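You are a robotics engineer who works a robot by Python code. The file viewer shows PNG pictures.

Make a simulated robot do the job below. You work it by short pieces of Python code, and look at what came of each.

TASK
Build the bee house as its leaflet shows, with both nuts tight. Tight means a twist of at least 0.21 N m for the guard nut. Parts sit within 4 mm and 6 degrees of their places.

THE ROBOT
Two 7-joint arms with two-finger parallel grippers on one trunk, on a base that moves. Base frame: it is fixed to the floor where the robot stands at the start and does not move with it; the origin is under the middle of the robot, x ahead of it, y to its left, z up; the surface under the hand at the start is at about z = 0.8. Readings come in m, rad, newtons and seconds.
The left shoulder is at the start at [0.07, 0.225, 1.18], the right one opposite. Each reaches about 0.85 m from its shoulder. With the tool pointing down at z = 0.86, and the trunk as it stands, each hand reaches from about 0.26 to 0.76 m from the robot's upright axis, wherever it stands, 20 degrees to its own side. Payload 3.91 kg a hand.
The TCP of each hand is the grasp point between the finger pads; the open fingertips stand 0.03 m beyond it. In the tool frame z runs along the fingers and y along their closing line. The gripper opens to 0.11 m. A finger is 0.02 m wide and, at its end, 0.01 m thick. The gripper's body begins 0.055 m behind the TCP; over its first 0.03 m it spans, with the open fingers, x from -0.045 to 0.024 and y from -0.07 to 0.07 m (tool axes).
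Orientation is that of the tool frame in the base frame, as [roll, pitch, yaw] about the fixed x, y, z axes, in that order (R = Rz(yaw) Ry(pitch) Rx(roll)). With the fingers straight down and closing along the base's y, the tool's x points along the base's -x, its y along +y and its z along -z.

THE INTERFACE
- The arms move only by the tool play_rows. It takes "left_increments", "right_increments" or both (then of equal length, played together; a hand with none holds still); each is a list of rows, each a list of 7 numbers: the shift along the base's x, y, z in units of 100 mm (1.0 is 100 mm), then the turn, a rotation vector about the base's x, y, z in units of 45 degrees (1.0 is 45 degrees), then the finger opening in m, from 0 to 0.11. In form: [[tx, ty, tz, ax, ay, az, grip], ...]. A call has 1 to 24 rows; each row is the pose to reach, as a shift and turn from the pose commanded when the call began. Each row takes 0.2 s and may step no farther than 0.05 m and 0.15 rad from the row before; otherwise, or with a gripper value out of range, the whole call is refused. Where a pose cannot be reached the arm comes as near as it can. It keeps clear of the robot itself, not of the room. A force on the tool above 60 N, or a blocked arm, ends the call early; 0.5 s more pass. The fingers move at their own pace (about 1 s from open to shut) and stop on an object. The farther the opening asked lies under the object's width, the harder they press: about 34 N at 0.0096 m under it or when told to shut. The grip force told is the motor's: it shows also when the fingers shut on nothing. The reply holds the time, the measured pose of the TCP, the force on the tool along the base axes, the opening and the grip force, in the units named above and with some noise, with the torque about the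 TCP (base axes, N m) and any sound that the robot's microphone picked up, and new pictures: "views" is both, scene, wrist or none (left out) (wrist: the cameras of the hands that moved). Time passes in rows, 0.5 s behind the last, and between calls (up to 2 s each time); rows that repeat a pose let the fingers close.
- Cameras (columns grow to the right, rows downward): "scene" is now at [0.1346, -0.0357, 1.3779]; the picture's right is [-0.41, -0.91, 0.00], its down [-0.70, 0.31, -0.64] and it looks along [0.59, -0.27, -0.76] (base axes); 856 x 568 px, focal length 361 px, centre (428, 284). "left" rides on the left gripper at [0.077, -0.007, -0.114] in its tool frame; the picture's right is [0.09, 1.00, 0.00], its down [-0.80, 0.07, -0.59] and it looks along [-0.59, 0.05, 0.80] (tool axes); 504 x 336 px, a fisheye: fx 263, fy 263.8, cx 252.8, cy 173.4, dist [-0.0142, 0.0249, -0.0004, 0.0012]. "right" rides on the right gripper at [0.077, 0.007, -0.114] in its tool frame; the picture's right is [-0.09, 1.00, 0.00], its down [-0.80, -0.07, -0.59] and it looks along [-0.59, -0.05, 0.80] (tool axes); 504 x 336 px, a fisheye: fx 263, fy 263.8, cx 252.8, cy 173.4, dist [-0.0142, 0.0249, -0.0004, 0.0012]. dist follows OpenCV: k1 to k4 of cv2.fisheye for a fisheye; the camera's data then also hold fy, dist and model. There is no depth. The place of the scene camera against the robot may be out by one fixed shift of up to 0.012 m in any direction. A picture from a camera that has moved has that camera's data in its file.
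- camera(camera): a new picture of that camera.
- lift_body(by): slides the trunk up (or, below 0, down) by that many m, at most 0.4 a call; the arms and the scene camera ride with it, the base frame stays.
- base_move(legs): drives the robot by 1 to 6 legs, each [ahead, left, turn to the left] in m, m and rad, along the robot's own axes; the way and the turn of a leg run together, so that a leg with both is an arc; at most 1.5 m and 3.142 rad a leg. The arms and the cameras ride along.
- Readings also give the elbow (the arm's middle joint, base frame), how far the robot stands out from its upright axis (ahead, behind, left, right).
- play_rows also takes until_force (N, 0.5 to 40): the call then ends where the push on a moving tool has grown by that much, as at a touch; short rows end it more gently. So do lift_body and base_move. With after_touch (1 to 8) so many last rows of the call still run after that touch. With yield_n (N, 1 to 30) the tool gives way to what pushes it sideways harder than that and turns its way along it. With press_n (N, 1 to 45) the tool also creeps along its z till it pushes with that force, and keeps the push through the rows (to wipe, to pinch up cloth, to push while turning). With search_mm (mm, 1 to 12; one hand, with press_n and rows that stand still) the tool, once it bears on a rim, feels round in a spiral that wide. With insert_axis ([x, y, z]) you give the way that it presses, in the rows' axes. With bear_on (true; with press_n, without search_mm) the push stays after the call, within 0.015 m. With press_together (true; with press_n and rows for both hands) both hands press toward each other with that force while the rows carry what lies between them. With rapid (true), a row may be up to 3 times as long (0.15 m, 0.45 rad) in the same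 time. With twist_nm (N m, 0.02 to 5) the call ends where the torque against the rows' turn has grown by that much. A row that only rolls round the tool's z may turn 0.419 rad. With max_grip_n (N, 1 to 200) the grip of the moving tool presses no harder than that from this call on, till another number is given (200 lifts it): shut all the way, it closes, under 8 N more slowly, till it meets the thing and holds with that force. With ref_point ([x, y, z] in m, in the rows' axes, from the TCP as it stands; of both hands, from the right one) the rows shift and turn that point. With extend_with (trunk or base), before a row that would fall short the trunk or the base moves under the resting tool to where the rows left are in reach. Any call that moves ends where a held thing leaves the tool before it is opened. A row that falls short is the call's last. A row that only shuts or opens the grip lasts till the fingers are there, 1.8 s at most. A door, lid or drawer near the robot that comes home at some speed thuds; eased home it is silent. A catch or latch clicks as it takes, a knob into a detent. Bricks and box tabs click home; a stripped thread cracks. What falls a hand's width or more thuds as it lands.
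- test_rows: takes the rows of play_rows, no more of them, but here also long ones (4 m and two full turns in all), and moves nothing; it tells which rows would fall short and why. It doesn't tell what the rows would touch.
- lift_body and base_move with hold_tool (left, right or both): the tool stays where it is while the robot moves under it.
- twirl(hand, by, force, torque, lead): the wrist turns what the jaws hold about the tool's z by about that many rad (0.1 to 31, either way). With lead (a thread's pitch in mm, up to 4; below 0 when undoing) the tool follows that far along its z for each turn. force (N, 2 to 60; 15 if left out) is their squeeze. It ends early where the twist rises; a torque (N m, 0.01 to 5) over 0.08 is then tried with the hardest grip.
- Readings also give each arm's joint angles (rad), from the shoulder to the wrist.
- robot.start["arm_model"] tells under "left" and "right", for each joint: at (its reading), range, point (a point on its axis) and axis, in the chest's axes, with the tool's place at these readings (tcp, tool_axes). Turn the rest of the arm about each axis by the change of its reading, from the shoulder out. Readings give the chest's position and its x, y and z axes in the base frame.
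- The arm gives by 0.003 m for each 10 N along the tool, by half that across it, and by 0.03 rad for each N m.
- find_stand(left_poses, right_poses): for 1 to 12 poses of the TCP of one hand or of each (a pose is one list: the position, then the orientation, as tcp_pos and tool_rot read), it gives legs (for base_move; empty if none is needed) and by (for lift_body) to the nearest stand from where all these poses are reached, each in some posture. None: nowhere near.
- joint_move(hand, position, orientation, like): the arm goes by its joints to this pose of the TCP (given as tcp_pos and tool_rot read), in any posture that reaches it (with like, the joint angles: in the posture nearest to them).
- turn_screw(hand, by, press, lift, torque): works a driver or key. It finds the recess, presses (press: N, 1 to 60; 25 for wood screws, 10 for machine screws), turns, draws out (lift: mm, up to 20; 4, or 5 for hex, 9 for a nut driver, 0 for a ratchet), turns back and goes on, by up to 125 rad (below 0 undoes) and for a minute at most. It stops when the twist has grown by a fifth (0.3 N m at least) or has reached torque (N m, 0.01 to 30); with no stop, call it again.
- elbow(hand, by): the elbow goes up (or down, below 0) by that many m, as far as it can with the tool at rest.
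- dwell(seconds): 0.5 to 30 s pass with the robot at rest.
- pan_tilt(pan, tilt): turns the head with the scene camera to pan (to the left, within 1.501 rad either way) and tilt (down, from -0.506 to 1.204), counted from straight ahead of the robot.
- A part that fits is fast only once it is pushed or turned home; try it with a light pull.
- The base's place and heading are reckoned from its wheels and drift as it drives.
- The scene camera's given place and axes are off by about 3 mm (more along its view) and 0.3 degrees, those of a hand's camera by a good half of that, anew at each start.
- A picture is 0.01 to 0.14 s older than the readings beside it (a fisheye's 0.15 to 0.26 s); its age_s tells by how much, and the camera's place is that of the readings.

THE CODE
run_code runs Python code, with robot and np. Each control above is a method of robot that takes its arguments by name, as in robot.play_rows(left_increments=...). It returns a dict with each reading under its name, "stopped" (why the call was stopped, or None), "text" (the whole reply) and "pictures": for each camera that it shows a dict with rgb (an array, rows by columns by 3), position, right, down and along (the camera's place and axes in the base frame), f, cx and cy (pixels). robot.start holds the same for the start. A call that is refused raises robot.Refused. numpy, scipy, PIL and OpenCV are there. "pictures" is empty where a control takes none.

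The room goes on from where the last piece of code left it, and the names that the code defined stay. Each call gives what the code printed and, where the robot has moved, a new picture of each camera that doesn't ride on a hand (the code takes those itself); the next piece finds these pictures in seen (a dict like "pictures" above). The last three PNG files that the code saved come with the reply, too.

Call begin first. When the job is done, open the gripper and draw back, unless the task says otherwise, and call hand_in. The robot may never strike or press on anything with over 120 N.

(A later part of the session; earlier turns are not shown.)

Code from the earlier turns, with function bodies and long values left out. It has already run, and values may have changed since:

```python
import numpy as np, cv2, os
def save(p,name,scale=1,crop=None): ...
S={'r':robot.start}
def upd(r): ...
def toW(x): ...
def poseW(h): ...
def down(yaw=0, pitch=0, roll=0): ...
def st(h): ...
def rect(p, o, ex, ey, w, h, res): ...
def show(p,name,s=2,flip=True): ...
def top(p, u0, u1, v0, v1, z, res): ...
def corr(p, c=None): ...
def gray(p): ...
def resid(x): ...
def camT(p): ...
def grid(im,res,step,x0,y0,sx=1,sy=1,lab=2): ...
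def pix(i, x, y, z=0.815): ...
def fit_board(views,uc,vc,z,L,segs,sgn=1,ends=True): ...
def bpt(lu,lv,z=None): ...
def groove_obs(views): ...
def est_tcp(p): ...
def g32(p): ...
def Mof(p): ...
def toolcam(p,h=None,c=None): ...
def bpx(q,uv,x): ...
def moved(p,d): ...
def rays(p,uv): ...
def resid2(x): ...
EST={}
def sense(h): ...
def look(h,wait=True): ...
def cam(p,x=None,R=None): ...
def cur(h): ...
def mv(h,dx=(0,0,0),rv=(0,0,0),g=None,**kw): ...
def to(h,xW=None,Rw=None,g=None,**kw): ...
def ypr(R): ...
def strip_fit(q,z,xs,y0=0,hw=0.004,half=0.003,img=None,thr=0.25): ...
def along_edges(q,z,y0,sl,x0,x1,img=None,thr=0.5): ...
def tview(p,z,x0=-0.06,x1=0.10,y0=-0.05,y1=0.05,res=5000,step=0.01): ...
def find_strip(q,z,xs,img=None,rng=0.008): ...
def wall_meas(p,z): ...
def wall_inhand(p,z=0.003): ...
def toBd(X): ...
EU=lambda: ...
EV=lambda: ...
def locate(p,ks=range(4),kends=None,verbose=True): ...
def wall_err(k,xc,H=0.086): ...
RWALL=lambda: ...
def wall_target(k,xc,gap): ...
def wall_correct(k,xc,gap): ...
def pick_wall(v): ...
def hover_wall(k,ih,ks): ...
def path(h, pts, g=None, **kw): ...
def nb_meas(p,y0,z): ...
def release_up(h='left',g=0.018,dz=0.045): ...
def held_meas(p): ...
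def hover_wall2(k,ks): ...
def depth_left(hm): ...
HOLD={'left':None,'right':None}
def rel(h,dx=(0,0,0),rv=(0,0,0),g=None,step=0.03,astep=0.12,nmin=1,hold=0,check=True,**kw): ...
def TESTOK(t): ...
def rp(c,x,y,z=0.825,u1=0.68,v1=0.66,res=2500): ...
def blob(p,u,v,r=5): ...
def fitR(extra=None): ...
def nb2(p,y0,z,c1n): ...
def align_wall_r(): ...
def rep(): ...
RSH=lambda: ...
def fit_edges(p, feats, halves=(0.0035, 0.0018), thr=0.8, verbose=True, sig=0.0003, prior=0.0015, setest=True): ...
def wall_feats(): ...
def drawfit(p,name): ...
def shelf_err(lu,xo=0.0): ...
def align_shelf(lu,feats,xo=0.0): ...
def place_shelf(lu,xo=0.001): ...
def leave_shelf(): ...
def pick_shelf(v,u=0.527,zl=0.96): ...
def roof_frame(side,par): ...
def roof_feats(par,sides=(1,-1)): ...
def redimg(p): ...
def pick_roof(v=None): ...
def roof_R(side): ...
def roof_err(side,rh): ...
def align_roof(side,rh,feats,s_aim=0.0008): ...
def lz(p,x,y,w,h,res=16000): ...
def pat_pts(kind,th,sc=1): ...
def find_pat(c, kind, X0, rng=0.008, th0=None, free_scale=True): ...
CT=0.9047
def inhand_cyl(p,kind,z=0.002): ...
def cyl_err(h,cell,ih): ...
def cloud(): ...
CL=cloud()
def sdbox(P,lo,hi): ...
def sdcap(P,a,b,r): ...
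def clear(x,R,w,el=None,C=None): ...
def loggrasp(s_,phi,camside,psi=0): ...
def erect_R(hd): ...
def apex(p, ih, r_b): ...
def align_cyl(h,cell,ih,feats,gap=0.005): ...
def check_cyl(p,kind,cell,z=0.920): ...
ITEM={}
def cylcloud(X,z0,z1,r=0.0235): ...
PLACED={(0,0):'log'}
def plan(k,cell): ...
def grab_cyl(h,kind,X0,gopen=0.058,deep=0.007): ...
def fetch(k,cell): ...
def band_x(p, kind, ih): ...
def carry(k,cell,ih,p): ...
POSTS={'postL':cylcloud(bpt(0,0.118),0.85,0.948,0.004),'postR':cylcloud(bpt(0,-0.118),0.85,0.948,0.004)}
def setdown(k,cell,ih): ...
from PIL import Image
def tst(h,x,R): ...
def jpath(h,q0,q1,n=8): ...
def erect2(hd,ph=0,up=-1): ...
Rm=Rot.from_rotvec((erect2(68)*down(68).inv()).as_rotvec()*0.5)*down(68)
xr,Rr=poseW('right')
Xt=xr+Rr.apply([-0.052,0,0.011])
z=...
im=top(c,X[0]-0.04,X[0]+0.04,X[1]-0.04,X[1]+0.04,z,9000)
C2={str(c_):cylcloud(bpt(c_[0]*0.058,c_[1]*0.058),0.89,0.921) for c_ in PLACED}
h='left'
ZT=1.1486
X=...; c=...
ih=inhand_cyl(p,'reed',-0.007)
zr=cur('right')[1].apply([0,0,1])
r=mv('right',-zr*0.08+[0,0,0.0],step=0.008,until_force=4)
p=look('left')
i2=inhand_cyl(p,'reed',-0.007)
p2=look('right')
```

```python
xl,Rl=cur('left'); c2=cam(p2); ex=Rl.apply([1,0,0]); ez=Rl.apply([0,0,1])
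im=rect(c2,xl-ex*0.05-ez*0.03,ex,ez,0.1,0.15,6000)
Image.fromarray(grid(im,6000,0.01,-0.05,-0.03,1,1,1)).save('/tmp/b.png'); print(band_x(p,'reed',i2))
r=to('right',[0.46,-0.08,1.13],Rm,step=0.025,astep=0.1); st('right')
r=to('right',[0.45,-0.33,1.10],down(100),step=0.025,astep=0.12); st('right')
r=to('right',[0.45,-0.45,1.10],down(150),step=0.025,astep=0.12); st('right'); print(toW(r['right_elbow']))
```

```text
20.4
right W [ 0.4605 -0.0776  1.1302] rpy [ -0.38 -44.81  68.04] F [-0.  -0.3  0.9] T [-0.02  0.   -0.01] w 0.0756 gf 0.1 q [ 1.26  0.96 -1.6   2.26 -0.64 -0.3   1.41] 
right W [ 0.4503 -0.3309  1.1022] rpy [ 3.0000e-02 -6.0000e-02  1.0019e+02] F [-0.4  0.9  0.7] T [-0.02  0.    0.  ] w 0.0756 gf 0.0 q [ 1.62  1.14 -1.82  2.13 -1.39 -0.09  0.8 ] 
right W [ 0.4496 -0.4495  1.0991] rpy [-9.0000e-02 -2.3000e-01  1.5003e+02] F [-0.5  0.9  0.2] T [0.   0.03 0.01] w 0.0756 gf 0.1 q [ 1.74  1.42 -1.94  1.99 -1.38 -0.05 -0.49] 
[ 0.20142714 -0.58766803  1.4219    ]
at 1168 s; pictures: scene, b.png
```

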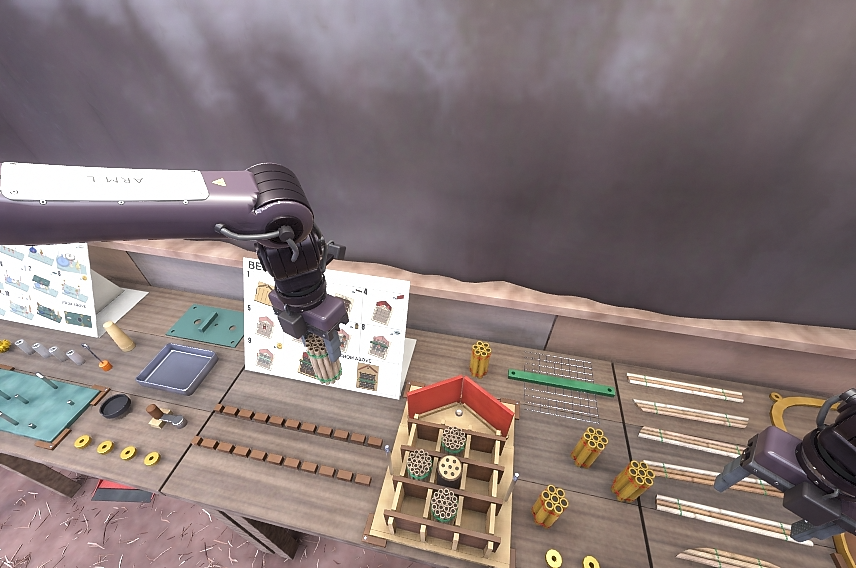

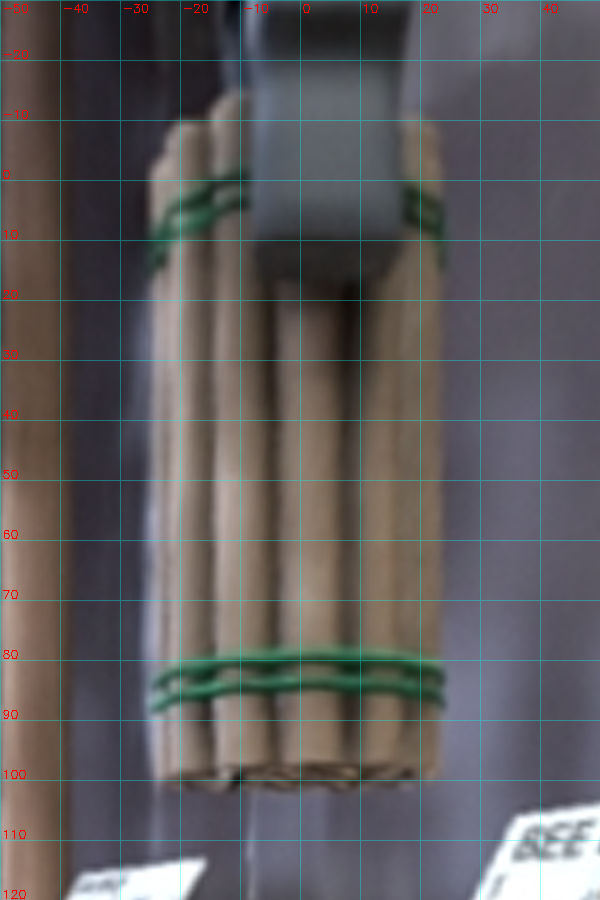

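```python
r=upd(robot.lift_body(by=-0.075)); EST['left']=EST['right']=None; st('left'); print(r['chest position'])
h='left'; cell=(0,-1); t=bpt(0,-0.058); ih=i2
r=to(h,[0.52,0.08,1.066],down(140),step=0.012,astep=0.06); assert not r['stopped']
r=to(h,[t[0],t[1],1.06],down(90),step=0.012,astep=0.06); assert not r['stopped']; st(h)
look(h); r=to(h,[t[0],t[1],1.028],down(90),step=0.008); assert not r['stopped']
p=look(h); i2=inhand_cyl(p,'reed',ih['X'][2]); print(i2,band_x(p,'reed',i2))
fit_edges(p,wall_feats(),halves=(0.006,0.003,0.0018),prior=0.004); print(cyl_err(h,cell,i2)); drawfit(p,'b.png'); upd(robot.pan_tilt(pan=0,tilt=0.8))
```

```text
left W [0.5468 0.2033 1.0682] rpy [-3.0000e-02  1.7000e-01  1.6281e+02] F [-0.1 -0.   0.4] T [ 0.04  0.   -0.02] w 0.0462 gf 32.6 q [ 2.05  0.86 -2.26  1.81 -1.2   0.22 -0.98] 
[0.1138, -0.2858, 1.3413]
left W [ 0.4784 -0.0929  1.0595] rpy [2.100e-01 6.000e-02 8.987e+01] F [ 0.4  0.2 -0.9] T [-0.03 -0.03  0.01] w 0.0462 gf 32.8 q [ 1.96  0.1  -2.05  1.78 -1.06  0.29 -1.47] 
{'X': array([ 0.00010548, -0.00010547, -0.0059745 ]), 'th': np.float64(0.2503125346774043), 's': np.float64(97.71913784983339)} 20.4
fit n 63 inliers u/v 22 35 d [ 1.36  1.28 -1.57  0.32  0.11 -0.45] rms 0.2
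(array([0.00067659, 0.00107658, 0.03619508]), np.float64(0.09689640827562584))
at 1180 s; pictures: scene, b.png
```

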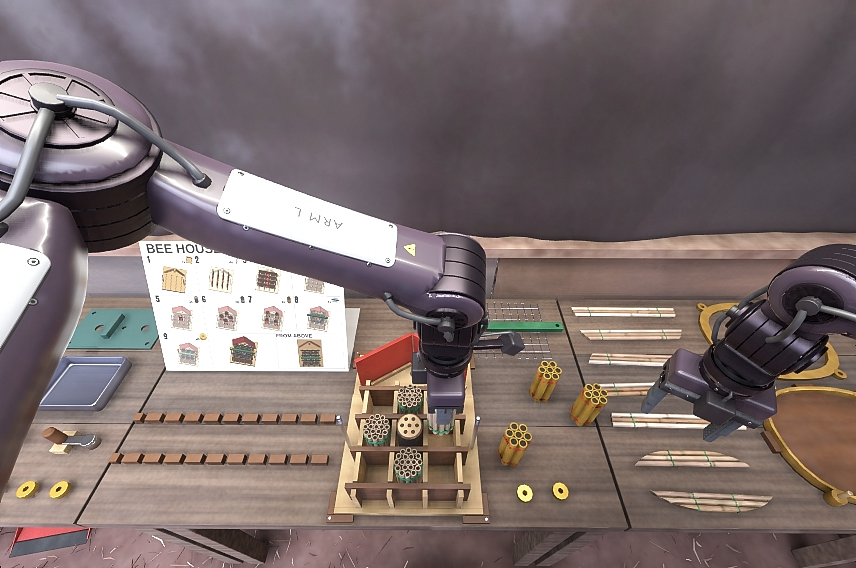

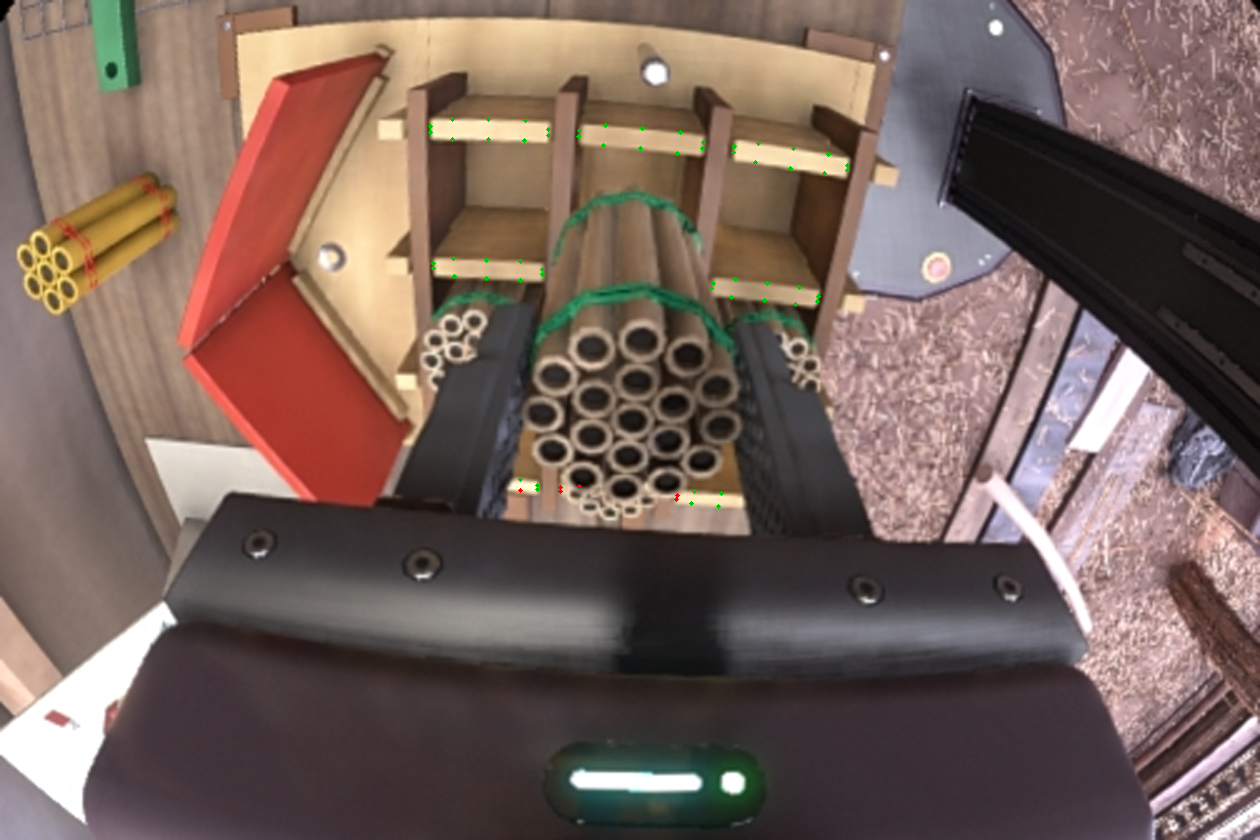

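```python
def setdown(k,cell,ih,h='right',kind=None):
    kind=kind or ITEM[k]['kind']
    p=align_cyl(h,cell,ih,wall_feats())
    z=cur(h)[0][2]; r=mv(h,[0,0,-0.02],step=0.002,until_force=3); assert not r['stopped'],'rim'
    z=cur(h)[0][2]; r=mv(h,[0,0,0.919-z],step=0.003,until_force=4); st(h)
    assert cur(h)[0][2]<0.9225,'high'
    HOLD[h]=None; r=mv(h,g=0.052,hold=4)
    r=mv(h,[0,0,0.05],step=0.008,until_force=3); st(h); assert not r['stopped']
    mv(h,[0,0,0.02]); mv(h,g=0.075,hold=2)
    PLACED[cell]=kind; ITEM.pop(k,None)
    p=look(h); fit_edges(p,wall_feats()); check_cyl(p,kind,cell); show(p,'a.png',2,False)
    mv(h,[0,0,0.02])
print(tst('left',[t[0],t[1],0.915],down(90)))
setdown('R4',(0,-1),i2,'left','reed')
```

```text
every row is in reach
fit n 65 inliers u/v 22 34 d [ 0.88  0.53 -0.21  0.2   0.05 -0.15] rms 0.19
[ 0.76  0.96 36.3 ] 0.1
fit n 52 inliers u/v 22 28 d [ 0.49  0.76  0.22 -0.1   0.13 -0.09] rms 0.19
[0.16 0.29 5.46] 0.1
left W [ 0.4745 -0.0928  0.9193] rpy [-0.15  0.11 90.16] F [ 0.5 -1.   0.5] T [-0.04 -0.01  0.  ] w 0.0459 gf 32.9 q [ 1.66 -0.02 -2.23  1.59 -0.9   0.08 -1.54] 
left W [ 0.4746 -0.0946  0.9681] rpy [-9.000e-02  1.100e-01  9.005e+01] F [-0.5 -0.4  0. ] T [-0.03  0.03  0.  ] w 0.0521 gf 0.0 q [ 1.78  0.02 -2.18  1.68 -0.95  0.14 -1.49] 
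fit n 66 inliers u/v 27 34 d [-0.34  0.8  -0.33 -0.32  0.01 -0.22] rms 0.2
reed (0, -1) offset mm [0.6 0.1] top z 0.9202 angle 0.5 score 127
at 1197 s; pictures: scene, a.png
```

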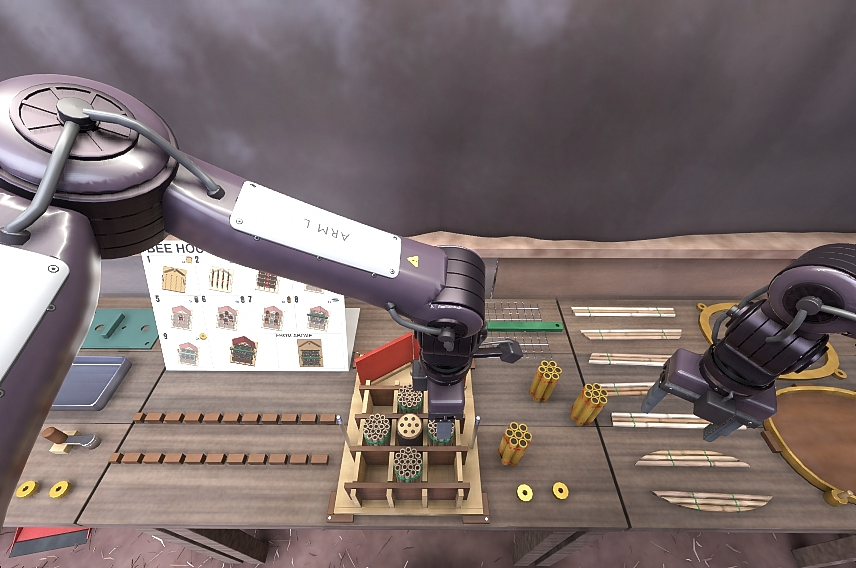

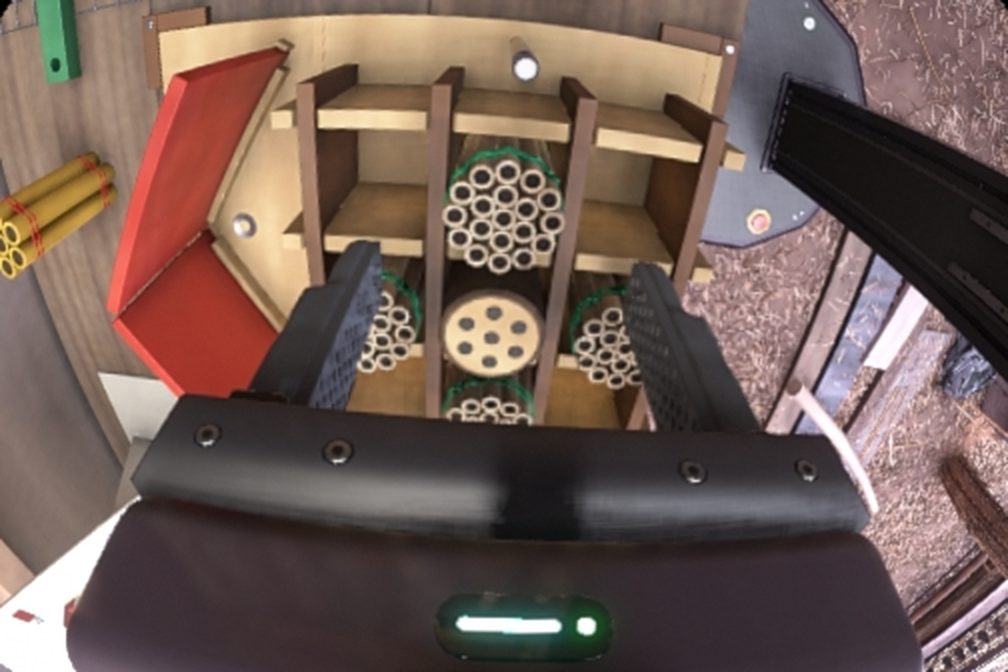

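```python
r=to('left',[0.50,0.10,1.06],down(140),step=0.03); r=to('left',[0.52,0.36,1.10],down(180),step=0.03); st('left')
r=to('right',[0.50,-0.40,1.10],down(170),step=0.03)
r=upd(robot.lift_body(by=-0.085)); EST['left']=EST['right']=None; st('right'); print(r['chest position'])
upd(robot.pan_tilt(pan=-0.3,tilt=0.8))
def grab_cyl(h,kind,X0,gopen=0.058,deep=0.007):
    for it in range(3):
        p=look(h); X,th,sc_,s_=find_pat(cam(p),kind,np.array([X0[0],X0[1],CT])); dd=X-p['xe']; print('seen',np.round(X,4),round(th,1),round(sc_,3),round(s_),'off',np.round(dd[:2]*1000,1))
        assert s_>30 and abs(sc_-1)<0.04
        if np.abs(dd[:2]).max()<0.0009: break
        mv(h,[dd[0]*0.85,dd[1]*0.85,0],hold=1,g=gopen)
    r=mv(h,[0,0,CT-deep-p['xe'][2]],step=0.008,until_force=3,g=gopen); assert not r['stopped'],r['stopped']
    zp=look(h)['xe'][2]; f0=np.array(S['r'][h+'_contact_force'])
    r=mv(h,g=0.0,hold=6); st(h); HOLD[h]=r[h+'_grip_width']; assert 0.035<HOLD[h]<0.05
    r=upd(robot.dwell(seconds=1.0)); st(h); print('before',f0)
    r=mv(h,[0,0,0.010],step=0.003,until_force=6); assert not r['stopped']
    p=look(h); ih=inhand_cyl(p,kind,-deep); ih['zp']=zp; print(ih); 
    upd(robot.dwell(seconds=3)); st(h); p=look(h); i2=inhand_cyl(p,kind,-deep); print(i2); assert abs(i2['X'][2]-ih['X'][2])<0.001
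    return ih,p
for k in ITEM:
    print(k,ITEM[k],[(c_,np.round(plan(k,c_)[1:],1).tolist()) for c_ in [(1,1),(1,-1),(-1,1),(-1,-1)]])
```

```text
left W [0.5181 0.3595 1.0991] rpy [   0.26    0.   -179.89] F [-0.2  1.5 -0.2] T [-0.01 -0.01 -0.01] w 0.0752 gf 0.0 q [ 2.27  1.21 -2.37  1.7  -1.4   0.21 -1.15] 
right W [ 0.5    -0.4009  1.0151] rpy [-1.5000e-01  6.0000e-02  1.7026e+02] F [ 0.5  0.5 -0.5] T [-0.03  0.02 -0.03] w 0.0756 gf 0.1 q [ 2.08  1.16 -2.11  1.93 -1.43  0.16 -0.67] 
[0.1149, -0.2851, 1.2584]
B1 {'kind': 'bamboo', 'X': array([ 0.59762961, -0.31495288,  0.9047    ]), 'th': np.float64(26.459947255582684)} [((1, 1), [132.0, 135.0, 23.0, 7.0]), ((1, -1), [132.0, 135.0, 23.0, 7.0]), ((-1, 1), [132.0, 135.0, 23.0, 7.0]), ((-1, -1), [132.0, 135.0, 23.0, 7.0])]
B2 {'kind': 'bamboo', 'X': array([ 0.54709397, -0.39020775,  0.9047    ]), 'th': np.float64(35.064515714412195)} [((1, 1), [141.0, 135.4, 24.0, 7.0]), ((1, -1), [141.0, 135.4, 24.0, 7.0]), ((-1, 1), [141.0, 135.4, 24.0, 7.0]), ((-1, -1), [141.0, 135.4, 24.0, 7.0])]
B3 {'kind': 'bamboo', 'X': array([ 0.4698125 , -0.23001781,  0.9047    ]), 'th': np.float64(18.94514199720338)} [((1, 1), [213.0, 223.6, 22.0, 7.0]), ((1, -1), [213.0, 223.6, 22.0, 7.0]), ((-1, 1), [213.0, 223.6, 22.0, 7.0]), ((-1, -1), [213.0, 223.6, 22.0, 7.0])]
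B4 {'kind': 'bamboo', 'X': array([ 0.7731, -0.0725,  0.9047]), 'th': 24.0} [((1, 1), [129.0, 134.5, 62.0, 7.0]), ((1, -1), [129.0, 134.5, 62.0, 7.0]), ((-1, 1), [129.0, 134.5, 62.0, 7.0]), ((-1, -1), [129.0, 134.5, 62.0, 7.0])]
at 1206 s; pictures: scene
```

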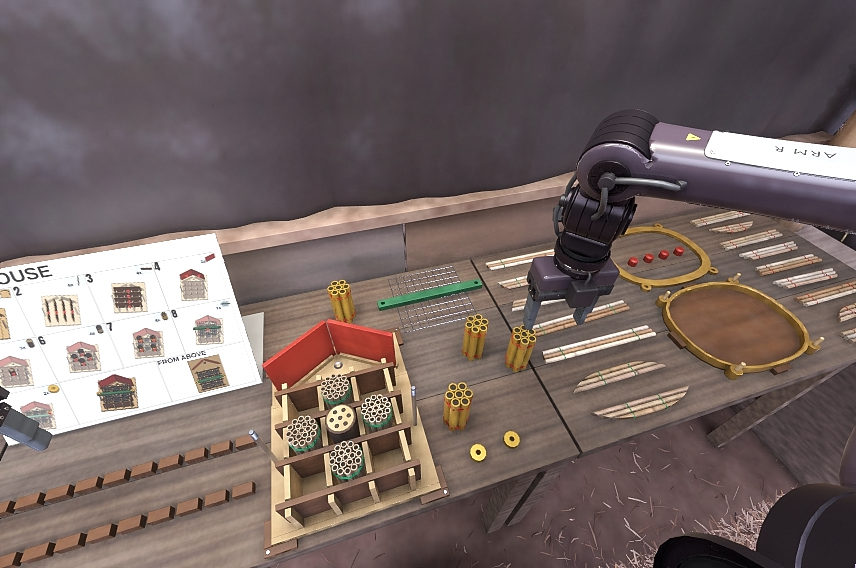

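```python
ih,p=fetch('B1',(1,1)); save(p,'/tmp/r.png',2.5)
```

```text
B1 (1, 1) yaws 132.0 135.0 room 23 7
seen [ 0.5961 -0.3152  0.9047] 26.7 0.996 107 off [-1.6  0.6]
seen [ 0.5964 -0.3157  0.9047] 26.7 0.995 111 off [-0.6  0.2]
right W [ 0.5967 -0.315   0.8968] rpy [-3.000e-02  1.100e-01  1.321e+02] F [-0.4 -0.2  2.1] T [ 0.   -0.04  0.02] w 0.0466 gf 33.5 q [ 1.7   0.68 -2.1   1.49 -1.12  0.13  0.08] 
right W [ 0.5967 -0.315   0.8968] rpy [-3.000e-02  1.100e-01  1.321e+02] F [0.5 0.1 2. ] T [ 0.02 -0.03 -0.01] w 0.0466 gf 34.2 q [ 1.7   0.68 -2.1   1.49 -1.12  0.13  0.08] 
before [-0.4 -0.7  0.7]
{'X': array([-0.00068757, -0.000375  , -0.00690017]), 'th': np.float64(45.570512725132886), 's': np.float64(83.20447294572811), 'zp': np.float64(0.8973173343288181)}
right W [ 0.5951 -0.3143  0.9079] rpy [9.000e-02 1.100e-01 1.321e+02] F [-0.2  0.7 -0.9] T [ 0.02 -0.02 -0.01] w 0.0466 gf 33.9 q [ 1.72  0.69 -2.1   1.5  -1.15  0.14  0.08] 
{'X': array([-0.00086105, -0.00037502, -0.00661124]), 'th': np.float64(45.617284827782306), 's': np.float64(74.31798726563053)}
at 1222 s; pictures: scene, r.png
```

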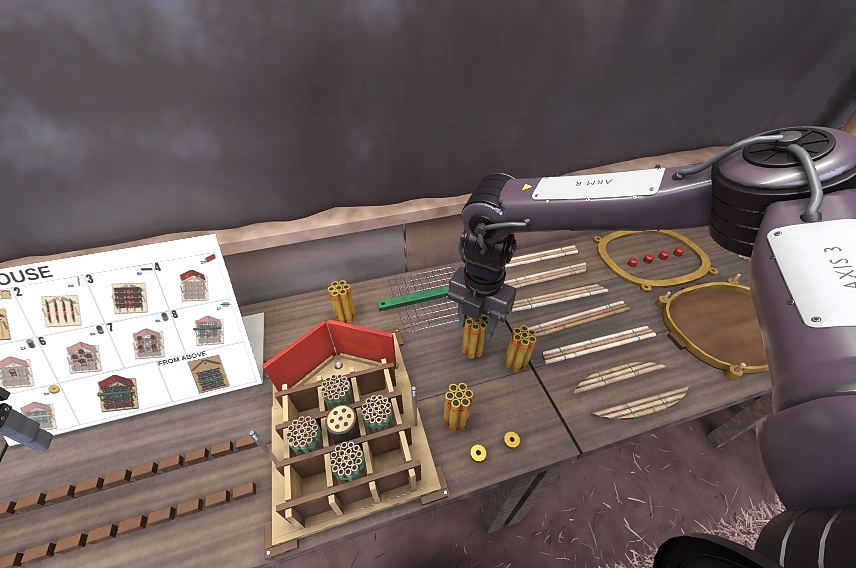

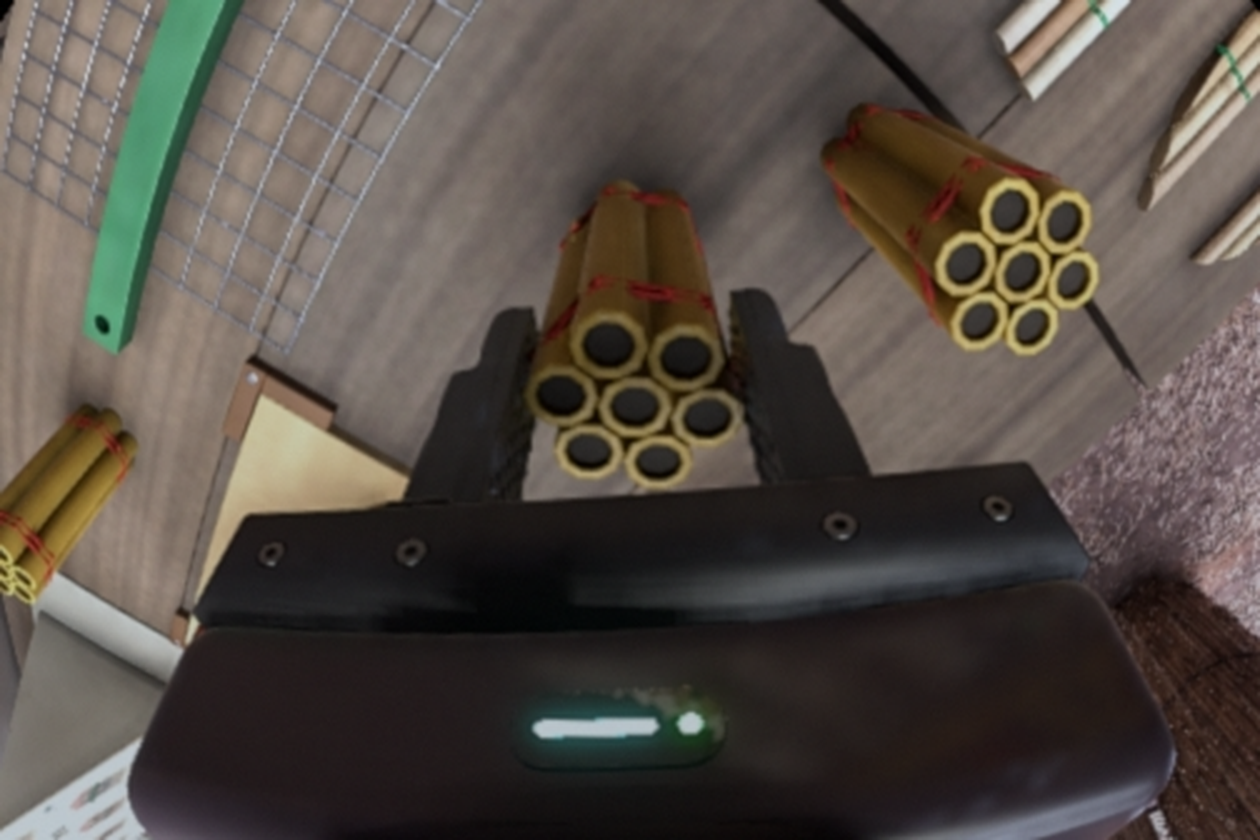

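```python
h='right'
def regrip(dz=0.0,yaw=0):
    if HOLD[h] is not None:
        HOLD[h]=None; mv(h,g=0.058,hold=4)
    mv(h,[0,0,dz],[0,0,np.radians(yaw)],hold=1); r=upd(robot.dwell(seconds=1.0)); st(h)
    r=mv(h,g=0.0,hold=6); HOLD[h]=r[h+'_grip_width']
    r=upd(robot.dwell(seconds=1.5)); st(h)
r=mv(h,[0,0,-0.0095],step=0.002,until_force=3); st(h)
regrip(0.0)
regrip(0.003)
regrip(-0.008)
```

```text
right W [ 0.5967 -0.3138  0.8991] rpy [9.000e-02 1.100e-01 1.321e+02] F [ 0.4  0.2 -0.3] T [-0.01  0.01 -0.02] w 0.0466 gf 33.8 q [ 1.7   0.68 -2.1   1.49 -1.13  0.13  0.08] 
right W [ 0.5965 -0.3138  0.8988] rpy [9.000e-02 1.100e-01 1.321e+02] F [-0.1  0.1  0.4] T [0.02 0.01 0.01] w 0.0584 gf 0.0 q [ 1.7   0.68 -2.1   1.49 -1.13  0.13  0.08] 
right W [ 0.5966 -0.3139  0.8993] rpy [ 3.0000e-02 -1.1000e-01  1.3204e+02] F [-0.5 -1.5  1.7] T [0.04 0.01 0.  ] w 0.0463 gf 34.2 q [ 1.7   0.68 -2.1   1.48 -1.13  0.14  0.07] 
right W [ 0.5968 -0.3147  0.9013] rpy [ 9.0000e-02 -1.1000e-01  1.3204e+02] F [ 0.1 -0.3  0.1] T [-0.   -0.02  0.  ] w 0.0584 gf 0.1 q [ 1.7   0.69 -2.09  1.49 -1.14  0.14  0.07] 
right W [ 0.5974 -0.316   0.9016] rpy [-3.0000e-02 -3.4000e-01  1.3193e+02] F [-0.1 -0.   0.2] T [0.   0.02 0.01] w 0.0463 gf 34.0 q [ 1.7   0.69 -2.09  1.49 -1.14  0.14  0.07] 
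right W [ 0.5966 -0.3147  0.8936] rpy [ -0.26   0.   131.93] F [0.4 0.1 0.8] T [ 0.03 -0.01  0.  ] w 0.0584 gf 0.1 q [ 1.69  0.69 -2.1   1.48 -1.12  0.12  0.07] 
right W [ 0.5973 -0.3149  0.8932] rpy [-3.0000e-02  0.0000e+00  1.3204e+02] F [-0.   1.1  0.3] T [ 0.01 -0.01  0.02] w 0.0463 gf 33.7 q [ 1.69  0.68 -2.1   1.48 -1.13  0.13  0.07]
at 1243 s; pictures: scene
```

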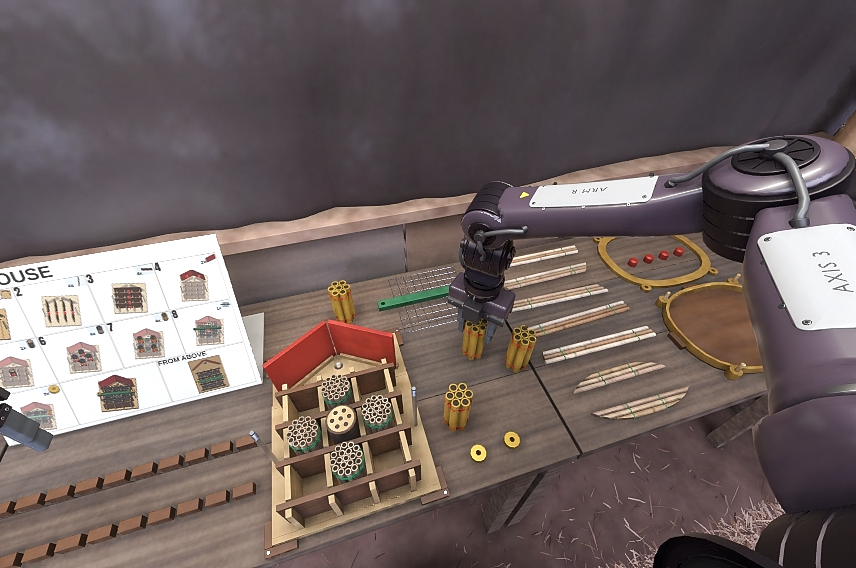

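```python
def staged(h,kind,ih,z1,dz=0.02):
    while cur(h)[0][2]<z1-0.002:
        d=min(dz,z1-cur(h)[0][2]); r=mv(h,[0,0,d],step=0.004); p=look(h); i2=inhand_cyl(p,kind,ih['X'][2])
        print(round(cur(h)[0][2],4),np.round(i2['X']*1000,2),round(i2['th'],1),round(i2['s']),r[h+'_grip_width'],r[h+'_grasp_force'],r[h+'_contact_force'])
        assert abs(i2['X'][2]-ih['X'][2])<0.0015,'creep'
    return i2,p
r=mv(h,[0,0,0.010],step=0.003,until_force=6); p=look(h); ih=inhand_cyl(p,'bamboo',-0.0115); print(ih)
r=to(h,[0.615,-0.245,cur(h)[0][2]],step=0.006,until_force=5); assert not r['stopped']
i2,p=staged(h,'bamboo',ih,1.05)
```

```text
{'X': array([ 0.00028043, -0.00025   , -0.01107246]), 'th': np.float64(46.090766936511514), 's': np.float64(64.67972925179002)}
0.9219 [  0.12  -0.25 -10.76] 46.1 72 0.0463 34.1 [0.0, -0.4, -1.0]
0.942 [  0.11  -0.25 -10.74] 46.1 76 0.0463 34.0 [0.7, 0.3, -0.8]
0.962 [ -0.04  -0.25 -10.56] 46.1 73 0.0463 34.0 [-0.6, 0.7, -0.8]
0.9821 [ -0.15  -0.25 -10.36] 46.1 72 0.0463 33.4 [0.2, -0.6, -0.8]
1.0021 [  0.1   -0.25 -10.75] 46.1 74 0.0463 34.1 [0.2, -0.8, -0.9]
1.0217 [  0.13  -0.25 -10.77] 46.1 78 0.0463 33.7 [0.0, 0.6, 0.0]
1.0413 [  0.05  -0.25 -10.6 ] 46.1 84 0.0463 34.1 [-0.1, -0.2, -0.4]
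1.0505 [  0.19  -0.26 -10.78] 46.1 78 0.0463 33.8 [0.2, 0.4, -0.3]
at 1264 s; pictures: scene
```

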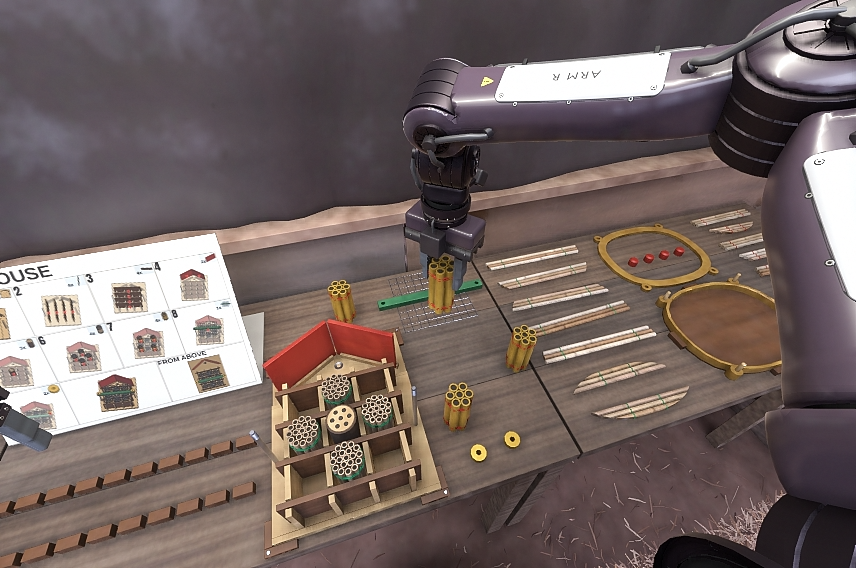

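```python
def carry2(k,cell,ih):
    it=ITEM[k]; kind=it['kind']; t=bpt(cell[0]*0.058,cell[1]*0.058); y2=it['y2']
    r=to('right',[t[0],t[1],1.052],down(y2),step=0.012,astep=0.06); assert not r['stopped']
    look('right'); r=to('right',[t[0],t[1],1.028],down(y2),step=0.008); assert not r['stopped']
    p=look('right'); i2=inhand_cyl(p,kind,ih['X'][2]); print(i2,'tie',band_x(p,kind,i2))
    fit_edges(p,wall_feats(),halves=(0.006,0.003,0.0018),prior=0.004); print(cyl_err('right',cell,i2)); drawfit(p,'b.png')
    assert abs(i2['X'][2]-ih['X'][2])<0.003
    return i2,p
ih,p=carry2('B1',(1,1),i2); st('right')
```

```text
{'X': array([ 0.00021423, -0.00023428, -0.01082854]), 'th': np.float64(46.1501958084199), 's': np.float64(68.65052588118165)} tie 19.4
fit n 71 inliers u/v 31 37 d [ 0.75  0.91  1.48 -0.04  0.17 -4.35] rms 0.2
(array([0.0009966 , 0.00107064, 0.04440552]), np.float64(-1.0613693739155394))
right W [0.5349 0.0216 1.0274] rpy [ -0.32   0.   135.02] F [0.3 0.1 0.2] T [-0.03 -0.02  0.  ] w 0.0463 gf 34.3 q [ 1.98 -0.12 -1.97  1.38 -1.2   0.48  0.72]
at 1271 s; pictures: scene, b.png
```

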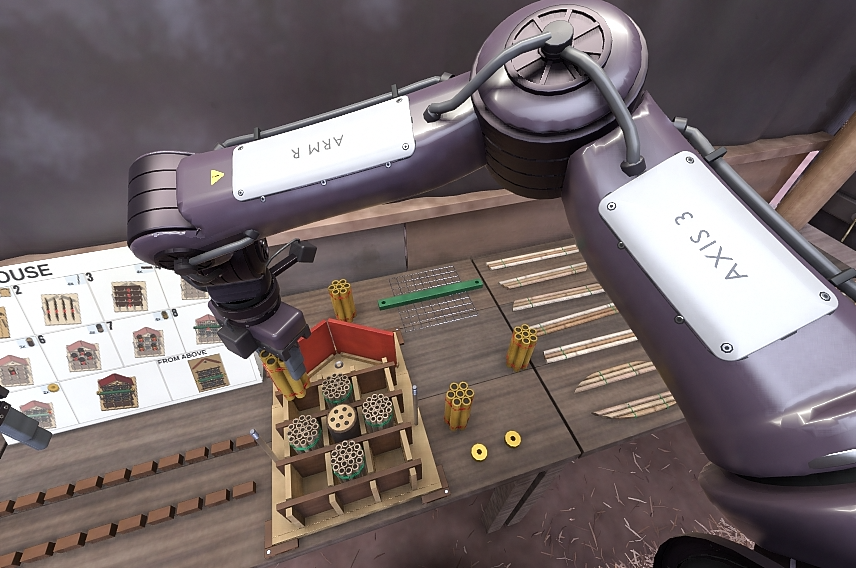

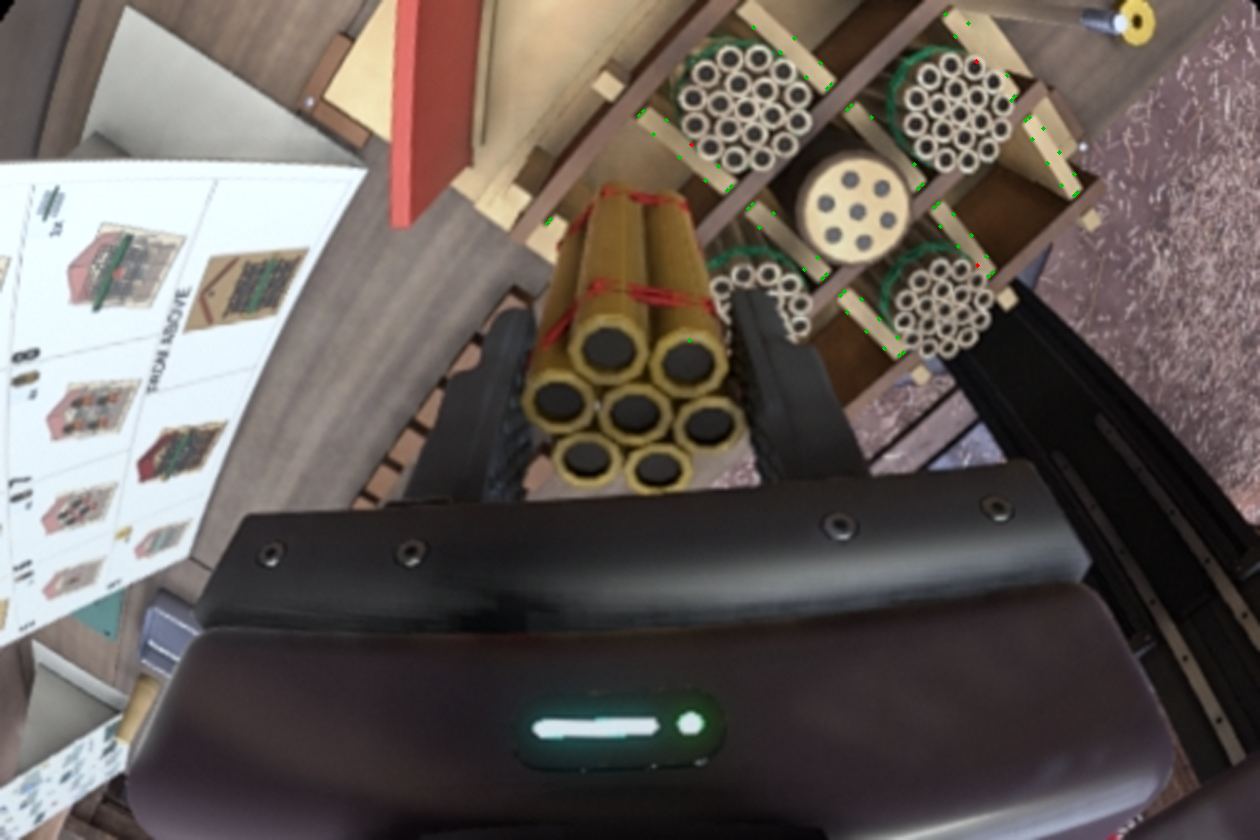

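```python
t=bpt(0.058,0.058); s_=tst('right',[t[0],t[1],0.915],down(135)); print(s_); assert 'every' in s_
setdown('B1',(1,1),ih)
```

```text
every row is in reach
fit n 71 inliers u/v 31 36 d [ 0.4   0.22  0.73 -0.02  0.09 -4.22] rms 0.19
[ 0.79  0.76 44.21] -1.0
fit n 63 inliers u/v 32 29 d [ 1.21  0.45  1.08 -0.17  0.21 -3.69] rms 0.17
[ 1.08 -0.01  5.76] -1.1
fit n 63 inliers u/v 32 29 d [ 0.58  0.63  0.33  0.08  0.08 -3.83] rms 0.16
[-0.09  0.96  4.73] -1.0
fit n 67 inliers u/v 31 33 d [ 2.23  1.37  0.72 -0.08  0.09 -4.36] rms 0.19
[-0.45 -0.6   6.26] -1.1
right W [0.5324 0.0204 0.9182] rpy [-3.2000e-01 -6.0000e-02  1.3502e+02] F [ 0.6 -0.6 -0.4] T [-0.02  0.02 -0.01] w 0.0463 gf 34.0 q [ 1.78 -0.17 -2.1   1.32 -1.06  0.32  0.73] 
right W [0.5324 0.0209 0.9667] rpy [-2.6000e-01 -6.0000e-02  1.3502e+02] F [ 0.   0.2 -0.5] T [ 0.03 -0.01  0.  ] w 0.0524 gf 0.1 q [ 1.87 -0.14 -2.05  1.37 -1.11  0.39  0.74] 
fit n 82 inliers u/v 36 37 d [ 0.39  0.27  0.46  0.3   0.51 -3.27] rms 0.2
bamboo (1, 1) offset mm [-0.1 -0.1] top z 0.9193 angle -1.1 score 110
at 1290 s; pictures: scene, a.png
```

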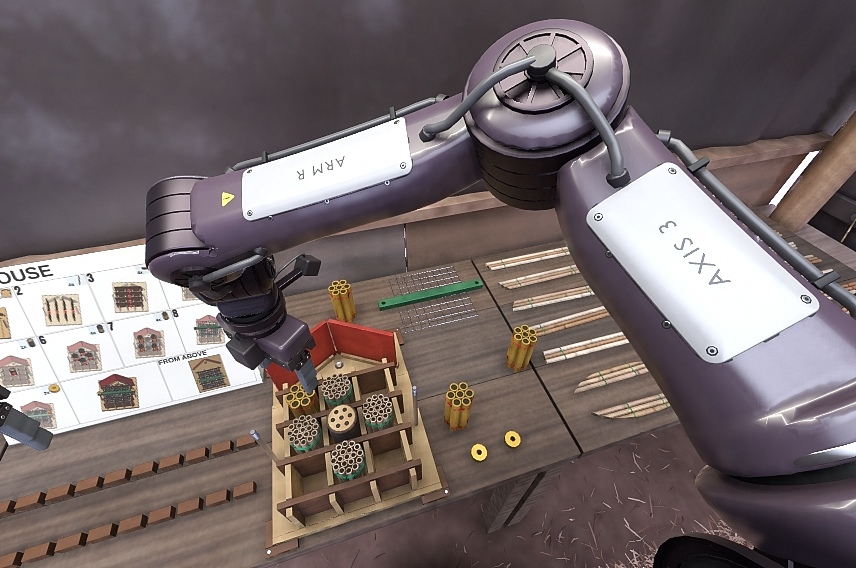

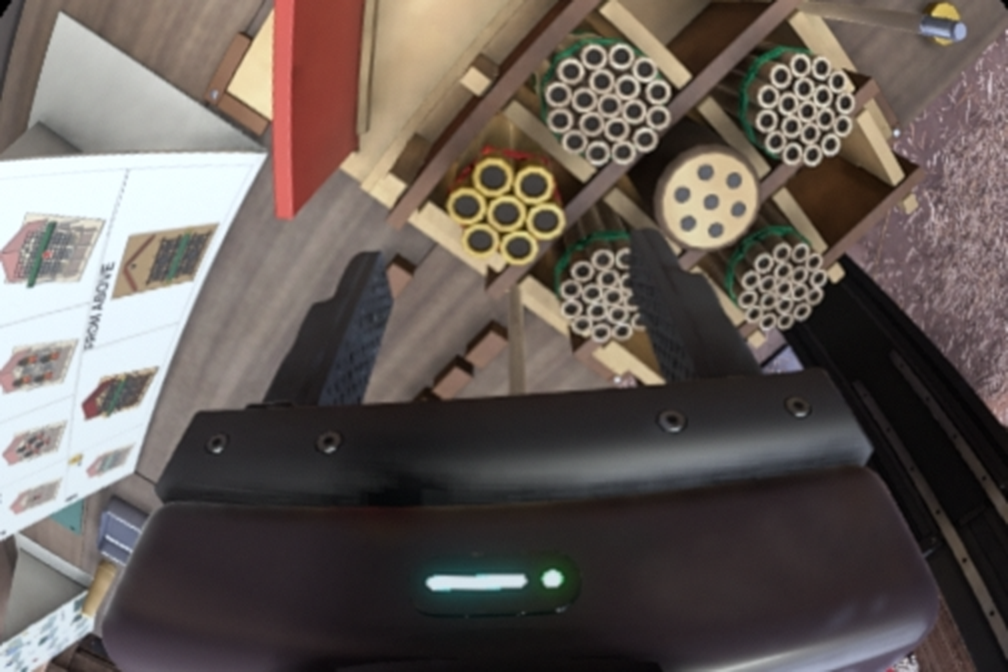

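```python
def fetch2(k,cell):
    it=ITEM[k]; sc,y1,y2,a,b=plan(k,cell); print(k,cell,'yaws',y1,round(y2,1),'room',a,b); it['y1']=y1; it['y2']=y2
    X=it['X']; to('right',[X[0],X[1],1.005],down(y1),g=0.058); look('right'); to('right',[X[0],X[1],0.955],down(y1),step=0.015)
    return grab_cyl('right',it['kind'],X,deep=0.011)
ih,p=fetch2('B2',(-1,1)); save(p,'/tmp/r.png',2)
```

```text
B2 (-1, 1) yaws 141.0 135.4 room 115 7
seen [ 0.5463 -0.3919  0.9047] 35.0 0.996 113 off [ 0.3 -1.6]
seen [ 0.5455 -0.3923  0.9047] 35.1 0.998 104 off [ 0.  -1.2]
seen [ 0.5457 -0.3918  0.9047] 35.1 0.995 104 off [-0.2  0.2]
right W [ 0.5448 -0.3917  0.895 ] rpy [ 9.0000e-02 -6.0000e-02  1.4121e+02] F [1.1 0.8 1.7] T [ 0.01 -0.05 -0.02] w 0.0463 gf 33.8 q [ 1.75  0.96 -2.16  1.66 -1.12  0.06 -0.21] 
right W [ 0.5447 -0.3917  0.895 ] rpy [ 9.0000e-02 -6.0000e-02  1.4121e+02] F [-0.1 -0.3  1.3] T [ 0.01 -0.03 -0.02] w 0.0463 gf 34.3 q [ 1.75  0.96 -2.16  1.66 -1.12  0.06 -0.21] 
before [-1.4 -1.   0. ]
{'X': array([-0.00217989, -0.00036433, -0.00970159]), 'th': np.float64(46.08445708958421), 's': np.float64(65.26765629691731), 'zp': np.float64(0.893308474918197)}
right W [ 0.5456 -0.3926  0.9047] rpy [ 9.0000e-02 -6.0000e-02  1.4121e+02] F [ 0.6 -0.3 -0.9] T [-0.02  0.03 -0.02] w 0.0463 gf 33.8 q [ 1.77  0.97 -2.15  1.67 -1.15  0.07 -0.2 ] 
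{'X': array([-0.00218597, -0.00036849, -0.00969109]), 'th': np.float64(46.11530221413671), 's': np.float64(68.49547667822596)}
at 1310 s; pictures: scene, r.png
```

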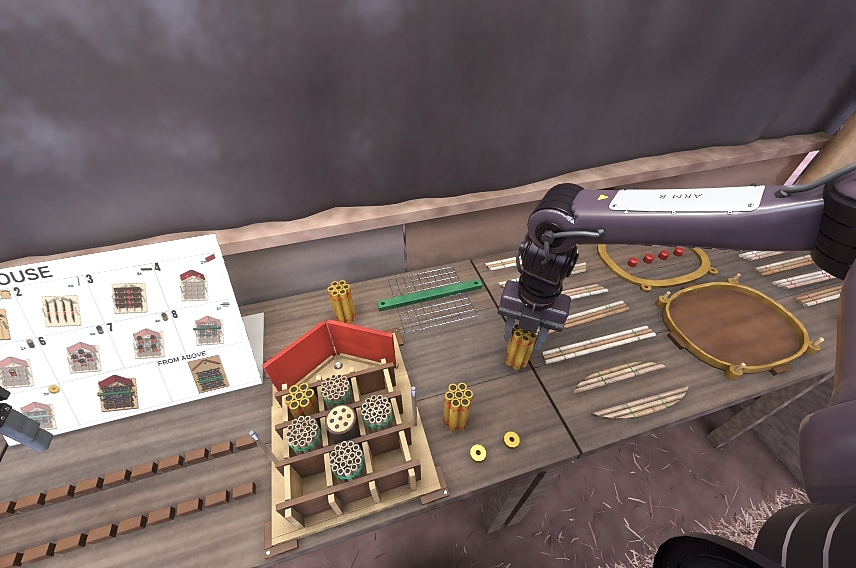

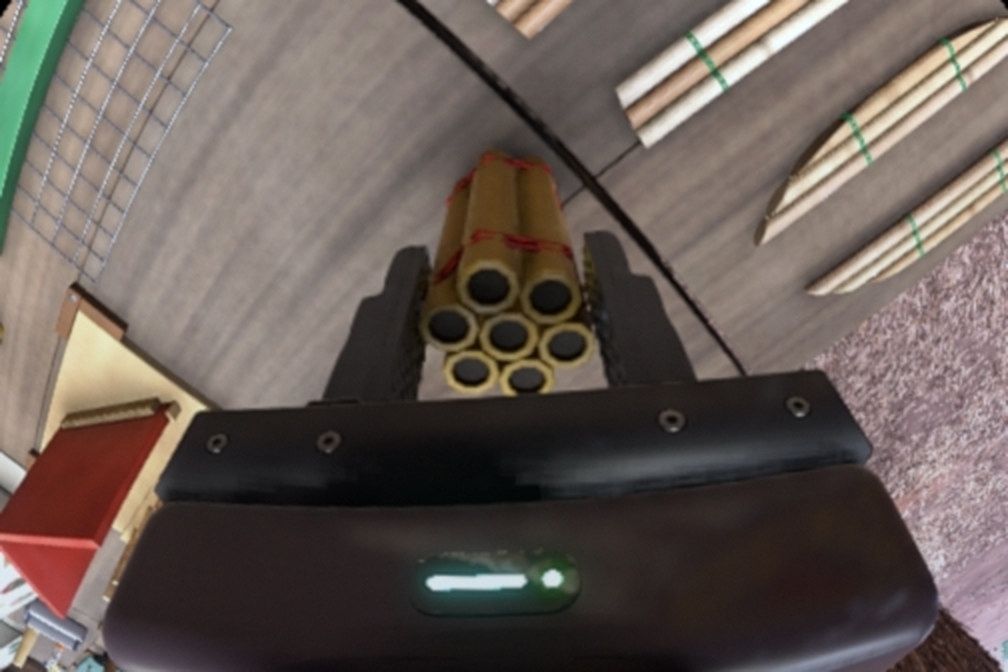

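```python
print('tie',band_x(p,'bamboo',ih))
r=to(h,[0.615,-0.245,cur(h)[0][2]],step=0.008,until_force=5); assert not r['stopped']
i2,p=staged(h,'bamboo',ih,1.05,0.025)
ih,p=carry2('B2',(-1,1),i2); st('right')
```

```text
tie 17.0
0.9285 [-2.25 -0.31 -9.64] 45.9 77 0.0463 33.0 [0.6, 0.0, -0.4]
0.9531 [-2.37 -0.26 -9.44] 46.1 71 0.0463 33.6 [-0.2, 0.7, -0.8]
0.978 [-2.5  -0.36 -9.21] 46.1 72 0.0463 33.8 [-0.5, -0.1, -0.7]
1.0029 [-2.5  -0.31 -9.24] 46.3 71 0.0463 33.9 [-0.5, -0.3, -0.5]
1.0278 [-2.35 -0.35 -9.43] 46.2 73 0.0463 33.7 [0.0, 0.7, -0.3]
1.0496 [-2.18 -0.27 -9.65] 46.1 79 0.0463 33.8 [0.0, -0.7, 0.1]
{'X': array([-0.00125001, -0.00015137, -0.01096414]), 'th': np.float64(46.28714232108926), 's': np.float64(71.86752405126796)} tie 17.4
fit n 46 inliers u/v 20 23 d [ 0.81  0.54  1.37  0.05  0.03 -3.04] rms 0.17
(array([0.00011881, 0.00108543, 0.04479381]), np.float64(-1.1033319893278986))
right W [0.4197 0.0225 1.0283] rpy [  0.38   0.29 135.08] F [-0.3  0.1 -0.7] T [ 0.02  0.02 -0.01] w 0.0463 gf 33.6 q [ 2.04 -0.06 -1.85  1.78 -1.17  0.39  1.08]
at 1340 s; pictures: scene, b.png
```

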